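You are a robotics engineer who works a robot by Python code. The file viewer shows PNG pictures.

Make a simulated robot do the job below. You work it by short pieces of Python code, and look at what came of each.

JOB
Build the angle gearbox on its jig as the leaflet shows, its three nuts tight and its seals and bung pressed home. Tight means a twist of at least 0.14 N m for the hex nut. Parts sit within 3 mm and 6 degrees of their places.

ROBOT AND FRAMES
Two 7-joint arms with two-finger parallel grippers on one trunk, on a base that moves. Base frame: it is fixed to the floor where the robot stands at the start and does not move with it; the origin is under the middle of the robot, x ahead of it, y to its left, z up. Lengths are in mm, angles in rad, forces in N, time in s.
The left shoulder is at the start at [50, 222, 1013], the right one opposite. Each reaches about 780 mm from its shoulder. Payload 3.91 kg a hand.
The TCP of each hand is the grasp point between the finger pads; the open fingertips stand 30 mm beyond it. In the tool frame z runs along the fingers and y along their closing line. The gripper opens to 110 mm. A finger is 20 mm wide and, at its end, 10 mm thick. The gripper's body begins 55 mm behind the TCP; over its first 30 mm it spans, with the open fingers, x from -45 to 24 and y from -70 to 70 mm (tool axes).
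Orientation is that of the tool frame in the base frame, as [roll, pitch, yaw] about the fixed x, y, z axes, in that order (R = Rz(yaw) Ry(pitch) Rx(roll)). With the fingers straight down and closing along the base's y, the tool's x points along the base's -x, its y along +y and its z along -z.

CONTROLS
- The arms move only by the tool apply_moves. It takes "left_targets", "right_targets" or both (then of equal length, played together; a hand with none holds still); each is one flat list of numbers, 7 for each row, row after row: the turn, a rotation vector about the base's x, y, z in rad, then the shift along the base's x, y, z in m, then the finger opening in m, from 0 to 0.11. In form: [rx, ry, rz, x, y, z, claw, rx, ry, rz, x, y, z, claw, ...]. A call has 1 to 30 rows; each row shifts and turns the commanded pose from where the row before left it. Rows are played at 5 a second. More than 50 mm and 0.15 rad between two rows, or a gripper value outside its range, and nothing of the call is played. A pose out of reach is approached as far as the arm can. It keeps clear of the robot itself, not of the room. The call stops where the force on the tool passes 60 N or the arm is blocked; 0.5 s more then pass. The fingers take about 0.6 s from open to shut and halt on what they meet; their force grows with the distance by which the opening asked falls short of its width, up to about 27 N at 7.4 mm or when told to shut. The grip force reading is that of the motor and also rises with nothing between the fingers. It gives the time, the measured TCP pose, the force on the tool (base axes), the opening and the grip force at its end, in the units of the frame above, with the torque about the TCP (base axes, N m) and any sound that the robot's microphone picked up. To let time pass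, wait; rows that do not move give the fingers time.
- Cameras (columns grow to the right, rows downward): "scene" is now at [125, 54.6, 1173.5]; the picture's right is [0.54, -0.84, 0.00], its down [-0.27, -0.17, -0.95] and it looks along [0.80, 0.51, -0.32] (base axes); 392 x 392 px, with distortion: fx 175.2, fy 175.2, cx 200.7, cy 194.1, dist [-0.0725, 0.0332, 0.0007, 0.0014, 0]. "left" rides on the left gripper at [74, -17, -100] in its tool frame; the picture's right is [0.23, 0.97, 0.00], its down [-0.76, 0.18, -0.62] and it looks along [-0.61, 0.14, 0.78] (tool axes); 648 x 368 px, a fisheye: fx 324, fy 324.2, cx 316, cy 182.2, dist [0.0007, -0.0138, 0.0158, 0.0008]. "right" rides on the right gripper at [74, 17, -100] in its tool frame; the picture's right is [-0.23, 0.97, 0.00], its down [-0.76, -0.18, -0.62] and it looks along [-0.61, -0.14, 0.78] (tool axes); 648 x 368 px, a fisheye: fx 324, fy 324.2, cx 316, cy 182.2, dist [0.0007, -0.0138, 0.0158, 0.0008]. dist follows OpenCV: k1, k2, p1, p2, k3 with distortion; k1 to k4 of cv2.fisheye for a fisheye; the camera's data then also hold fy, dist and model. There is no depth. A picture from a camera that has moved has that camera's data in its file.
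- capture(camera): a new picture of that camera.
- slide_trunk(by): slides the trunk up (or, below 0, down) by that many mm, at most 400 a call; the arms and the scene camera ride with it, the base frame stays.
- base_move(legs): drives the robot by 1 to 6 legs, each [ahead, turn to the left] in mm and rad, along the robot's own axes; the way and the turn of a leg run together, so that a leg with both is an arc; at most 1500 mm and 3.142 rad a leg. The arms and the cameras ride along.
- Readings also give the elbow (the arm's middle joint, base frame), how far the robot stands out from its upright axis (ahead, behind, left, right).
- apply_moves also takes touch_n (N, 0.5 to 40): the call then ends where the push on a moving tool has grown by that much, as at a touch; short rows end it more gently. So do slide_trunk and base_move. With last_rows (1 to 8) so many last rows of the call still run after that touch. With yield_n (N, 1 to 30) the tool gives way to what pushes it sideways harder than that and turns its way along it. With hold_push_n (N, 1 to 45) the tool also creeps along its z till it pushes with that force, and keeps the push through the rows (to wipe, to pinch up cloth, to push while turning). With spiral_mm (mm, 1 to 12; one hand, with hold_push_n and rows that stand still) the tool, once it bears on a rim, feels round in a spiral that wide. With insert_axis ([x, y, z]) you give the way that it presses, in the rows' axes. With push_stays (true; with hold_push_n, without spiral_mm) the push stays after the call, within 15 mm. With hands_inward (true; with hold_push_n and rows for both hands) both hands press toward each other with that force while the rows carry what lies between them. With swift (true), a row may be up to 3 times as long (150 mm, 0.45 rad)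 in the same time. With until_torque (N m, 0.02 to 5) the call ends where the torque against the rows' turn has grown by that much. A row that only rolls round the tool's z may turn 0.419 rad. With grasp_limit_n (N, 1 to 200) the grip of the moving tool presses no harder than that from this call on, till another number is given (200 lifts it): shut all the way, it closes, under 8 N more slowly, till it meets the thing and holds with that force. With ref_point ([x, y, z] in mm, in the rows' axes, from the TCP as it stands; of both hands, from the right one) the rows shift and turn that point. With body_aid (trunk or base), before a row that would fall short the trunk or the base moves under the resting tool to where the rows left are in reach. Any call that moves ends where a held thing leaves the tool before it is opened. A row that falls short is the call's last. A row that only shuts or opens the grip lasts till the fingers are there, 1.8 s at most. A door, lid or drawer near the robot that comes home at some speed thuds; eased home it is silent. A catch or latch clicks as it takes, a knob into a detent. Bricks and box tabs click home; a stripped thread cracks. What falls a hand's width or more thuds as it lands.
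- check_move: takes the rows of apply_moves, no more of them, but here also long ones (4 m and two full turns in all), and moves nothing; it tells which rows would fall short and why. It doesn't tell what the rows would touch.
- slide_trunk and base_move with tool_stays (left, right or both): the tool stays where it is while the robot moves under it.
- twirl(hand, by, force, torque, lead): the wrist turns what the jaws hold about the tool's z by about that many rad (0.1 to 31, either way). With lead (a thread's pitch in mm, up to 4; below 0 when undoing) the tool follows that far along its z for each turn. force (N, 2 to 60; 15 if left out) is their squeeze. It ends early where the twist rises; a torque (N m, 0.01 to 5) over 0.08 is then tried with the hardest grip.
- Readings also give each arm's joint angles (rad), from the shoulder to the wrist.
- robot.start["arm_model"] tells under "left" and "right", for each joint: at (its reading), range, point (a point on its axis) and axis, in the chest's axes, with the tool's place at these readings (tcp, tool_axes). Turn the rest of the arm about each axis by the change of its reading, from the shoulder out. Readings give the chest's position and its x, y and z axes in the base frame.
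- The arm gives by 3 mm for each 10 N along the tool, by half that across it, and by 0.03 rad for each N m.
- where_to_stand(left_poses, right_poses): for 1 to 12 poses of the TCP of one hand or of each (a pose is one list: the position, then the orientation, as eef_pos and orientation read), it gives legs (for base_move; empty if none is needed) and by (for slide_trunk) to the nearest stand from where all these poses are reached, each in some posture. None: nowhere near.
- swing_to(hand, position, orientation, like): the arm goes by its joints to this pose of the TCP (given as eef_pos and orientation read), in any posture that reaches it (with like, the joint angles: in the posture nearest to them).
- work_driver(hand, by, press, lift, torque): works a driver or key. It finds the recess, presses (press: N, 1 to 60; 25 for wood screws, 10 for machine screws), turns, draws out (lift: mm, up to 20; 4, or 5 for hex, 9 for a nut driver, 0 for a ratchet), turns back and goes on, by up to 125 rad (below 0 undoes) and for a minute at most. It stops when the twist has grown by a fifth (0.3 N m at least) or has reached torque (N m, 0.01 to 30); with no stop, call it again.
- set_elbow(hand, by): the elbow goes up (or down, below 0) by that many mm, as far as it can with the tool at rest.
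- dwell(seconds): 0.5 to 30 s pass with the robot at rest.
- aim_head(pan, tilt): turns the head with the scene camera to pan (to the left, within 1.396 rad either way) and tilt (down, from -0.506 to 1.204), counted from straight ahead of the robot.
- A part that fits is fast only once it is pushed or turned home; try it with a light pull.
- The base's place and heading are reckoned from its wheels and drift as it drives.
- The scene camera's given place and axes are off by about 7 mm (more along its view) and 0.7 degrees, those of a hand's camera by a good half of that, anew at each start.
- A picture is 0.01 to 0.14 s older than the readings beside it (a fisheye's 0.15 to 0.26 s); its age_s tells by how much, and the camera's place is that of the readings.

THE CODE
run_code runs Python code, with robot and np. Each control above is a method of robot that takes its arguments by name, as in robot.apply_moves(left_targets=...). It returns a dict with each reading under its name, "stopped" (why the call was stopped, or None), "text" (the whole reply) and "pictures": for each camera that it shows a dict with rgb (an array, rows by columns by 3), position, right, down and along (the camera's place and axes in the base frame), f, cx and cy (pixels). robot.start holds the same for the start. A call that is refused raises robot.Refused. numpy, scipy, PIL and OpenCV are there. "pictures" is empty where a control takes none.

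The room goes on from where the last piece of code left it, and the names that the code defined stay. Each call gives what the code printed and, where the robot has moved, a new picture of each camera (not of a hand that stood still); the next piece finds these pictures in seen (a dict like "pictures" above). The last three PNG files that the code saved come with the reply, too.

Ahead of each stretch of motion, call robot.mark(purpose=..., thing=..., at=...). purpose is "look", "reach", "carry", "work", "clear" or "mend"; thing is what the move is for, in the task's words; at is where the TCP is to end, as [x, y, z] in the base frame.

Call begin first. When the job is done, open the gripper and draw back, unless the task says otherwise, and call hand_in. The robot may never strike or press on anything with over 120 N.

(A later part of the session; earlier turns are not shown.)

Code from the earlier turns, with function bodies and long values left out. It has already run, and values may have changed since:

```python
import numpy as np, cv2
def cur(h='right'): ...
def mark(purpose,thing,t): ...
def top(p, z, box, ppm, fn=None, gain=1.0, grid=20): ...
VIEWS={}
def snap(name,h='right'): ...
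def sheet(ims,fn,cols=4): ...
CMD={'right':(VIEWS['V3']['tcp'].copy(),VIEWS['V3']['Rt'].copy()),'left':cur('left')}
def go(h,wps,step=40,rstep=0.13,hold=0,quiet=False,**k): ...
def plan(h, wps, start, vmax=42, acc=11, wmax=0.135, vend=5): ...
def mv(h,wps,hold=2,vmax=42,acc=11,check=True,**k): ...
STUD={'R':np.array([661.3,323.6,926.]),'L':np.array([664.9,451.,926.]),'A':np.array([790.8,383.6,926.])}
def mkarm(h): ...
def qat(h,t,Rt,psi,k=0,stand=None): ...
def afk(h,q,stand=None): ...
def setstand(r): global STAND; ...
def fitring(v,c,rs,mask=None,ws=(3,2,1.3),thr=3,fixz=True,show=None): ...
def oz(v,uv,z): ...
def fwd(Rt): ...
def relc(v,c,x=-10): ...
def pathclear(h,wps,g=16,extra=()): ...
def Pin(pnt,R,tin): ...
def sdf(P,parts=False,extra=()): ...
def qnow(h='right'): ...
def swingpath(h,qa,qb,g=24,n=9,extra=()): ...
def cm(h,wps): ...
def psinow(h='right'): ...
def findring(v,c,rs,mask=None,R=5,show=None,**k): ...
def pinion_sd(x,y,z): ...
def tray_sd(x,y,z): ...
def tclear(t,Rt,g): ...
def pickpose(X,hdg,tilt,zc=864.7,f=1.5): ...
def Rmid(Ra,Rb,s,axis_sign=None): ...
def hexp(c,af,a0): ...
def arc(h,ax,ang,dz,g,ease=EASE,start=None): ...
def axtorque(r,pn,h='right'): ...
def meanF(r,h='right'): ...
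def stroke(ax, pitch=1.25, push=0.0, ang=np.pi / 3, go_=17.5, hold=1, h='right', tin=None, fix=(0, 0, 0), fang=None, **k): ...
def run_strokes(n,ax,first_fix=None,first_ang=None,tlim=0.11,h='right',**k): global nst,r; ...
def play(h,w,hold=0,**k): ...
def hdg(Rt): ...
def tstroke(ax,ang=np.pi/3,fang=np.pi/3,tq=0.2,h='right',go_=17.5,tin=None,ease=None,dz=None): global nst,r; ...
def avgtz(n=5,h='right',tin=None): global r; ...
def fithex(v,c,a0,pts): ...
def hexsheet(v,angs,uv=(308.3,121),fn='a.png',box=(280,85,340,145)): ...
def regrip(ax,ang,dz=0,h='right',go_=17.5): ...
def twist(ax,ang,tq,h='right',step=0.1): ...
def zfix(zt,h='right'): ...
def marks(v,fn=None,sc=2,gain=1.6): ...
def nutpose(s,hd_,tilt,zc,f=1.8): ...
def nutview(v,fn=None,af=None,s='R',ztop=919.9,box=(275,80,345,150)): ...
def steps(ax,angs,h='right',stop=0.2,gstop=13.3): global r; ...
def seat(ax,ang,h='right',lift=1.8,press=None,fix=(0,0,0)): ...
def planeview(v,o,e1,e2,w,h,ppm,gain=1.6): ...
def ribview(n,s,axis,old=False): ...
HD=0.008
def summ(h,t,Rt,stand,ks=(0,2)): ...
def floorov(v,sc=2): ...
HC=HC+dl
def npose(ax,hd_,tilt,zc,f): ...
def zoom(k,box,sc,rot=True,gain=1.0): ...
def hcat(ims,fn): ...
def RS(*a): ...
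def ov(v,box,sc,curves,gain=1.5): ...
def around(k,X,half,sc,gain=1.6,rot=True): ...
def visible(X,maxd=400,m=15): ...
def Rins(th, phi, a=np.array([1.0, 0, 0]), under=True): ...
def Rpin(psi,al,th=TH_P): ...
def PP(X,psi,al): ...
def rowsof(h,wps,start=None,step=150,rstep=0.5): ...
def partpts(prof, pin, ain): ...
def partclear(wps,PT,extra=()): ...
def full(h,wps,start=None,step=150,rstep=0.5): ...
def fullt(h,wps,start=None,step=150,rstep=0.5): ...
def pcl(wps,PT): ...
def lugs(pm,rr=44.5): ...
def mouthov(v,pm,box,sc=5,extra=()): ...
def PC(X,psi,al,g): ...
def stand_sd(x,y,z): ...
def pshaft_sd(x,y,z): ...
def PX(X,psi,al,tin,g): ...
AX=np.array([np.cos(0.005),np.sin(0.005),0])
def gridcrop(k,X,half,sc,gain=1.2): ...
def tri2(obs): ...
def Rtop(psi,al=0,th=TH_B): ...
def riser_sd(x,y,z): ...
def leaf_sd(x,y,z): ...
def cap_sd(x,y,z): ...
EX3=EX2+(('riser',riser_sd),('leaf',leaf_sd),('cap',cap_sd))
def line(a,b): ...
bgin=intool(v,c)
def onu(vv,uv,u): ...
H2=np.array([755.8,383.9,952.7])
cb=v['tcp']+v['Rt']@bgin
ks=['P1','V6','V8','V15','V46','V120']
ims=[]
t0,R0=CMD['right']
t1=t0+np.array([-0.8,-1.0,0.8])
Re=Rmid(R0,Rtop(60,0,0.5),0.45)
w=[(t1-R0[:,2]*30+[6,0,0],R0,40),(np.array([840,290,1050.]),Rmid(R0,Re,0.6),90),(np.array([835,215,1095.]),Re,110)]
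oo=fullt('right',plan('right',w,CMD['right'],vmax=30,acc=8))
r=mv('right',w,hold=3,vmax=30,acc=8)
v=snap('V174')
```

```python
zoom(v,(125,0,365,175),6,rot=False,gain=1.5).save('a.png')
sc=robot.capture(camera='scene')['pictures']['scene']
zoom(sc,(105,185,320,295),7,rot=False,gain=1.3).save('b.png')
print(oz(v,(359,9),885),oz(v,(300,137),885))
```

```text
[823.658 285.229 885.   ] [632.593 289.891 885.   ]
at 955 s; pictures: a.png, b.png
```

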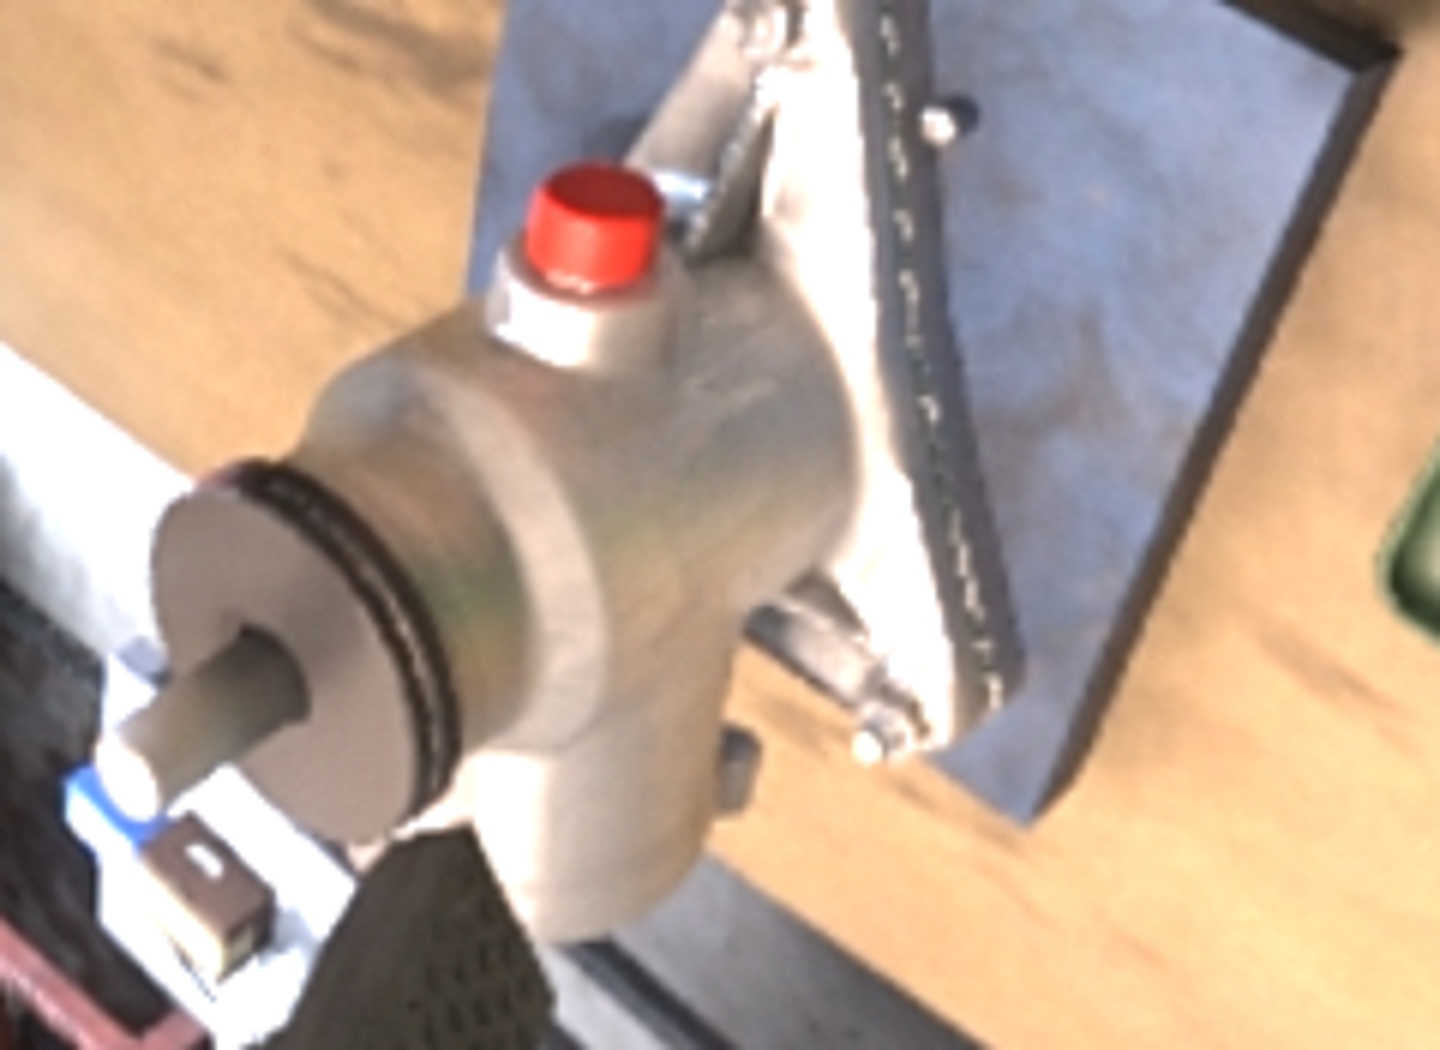

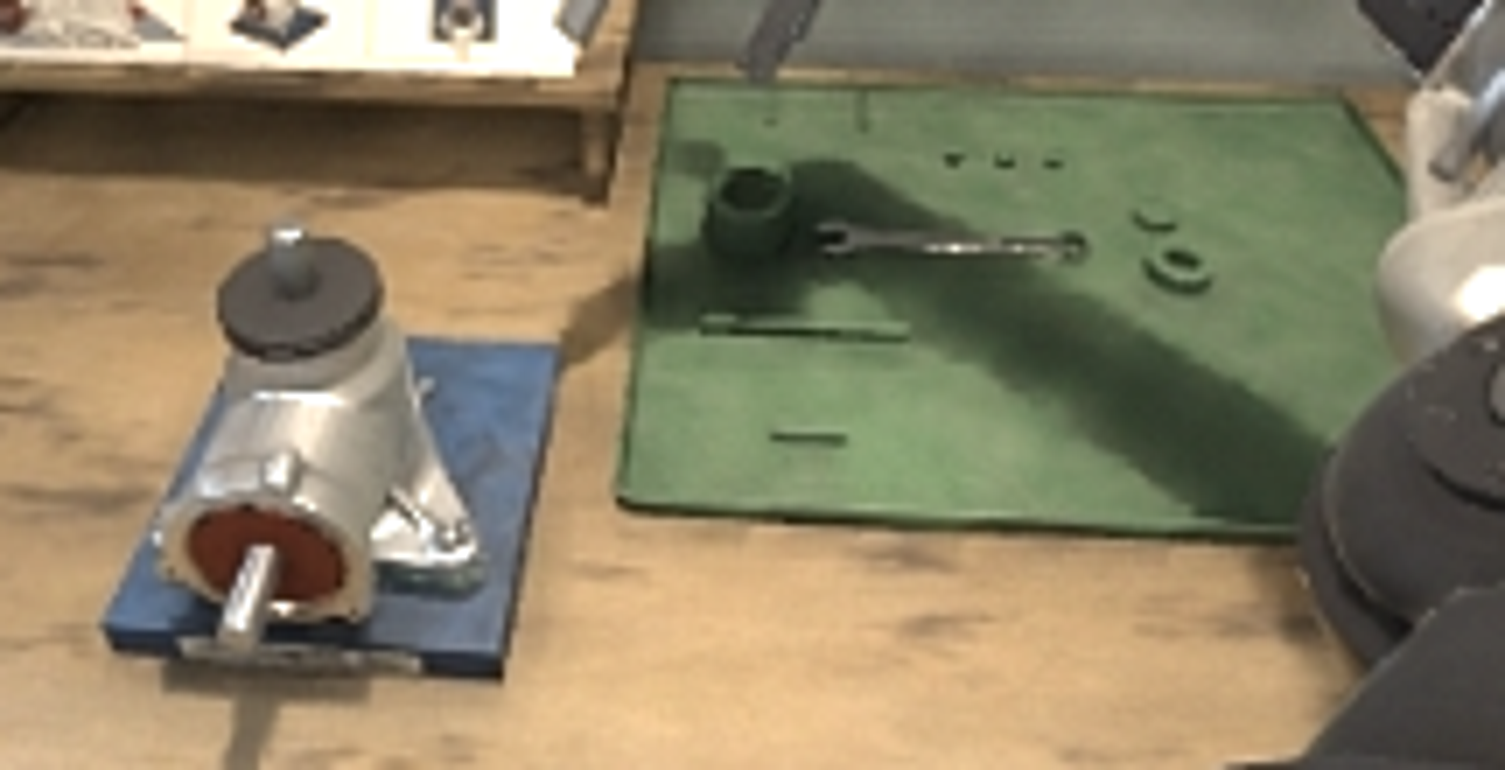

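Request:
hand_in()

```text
Handed in.
```

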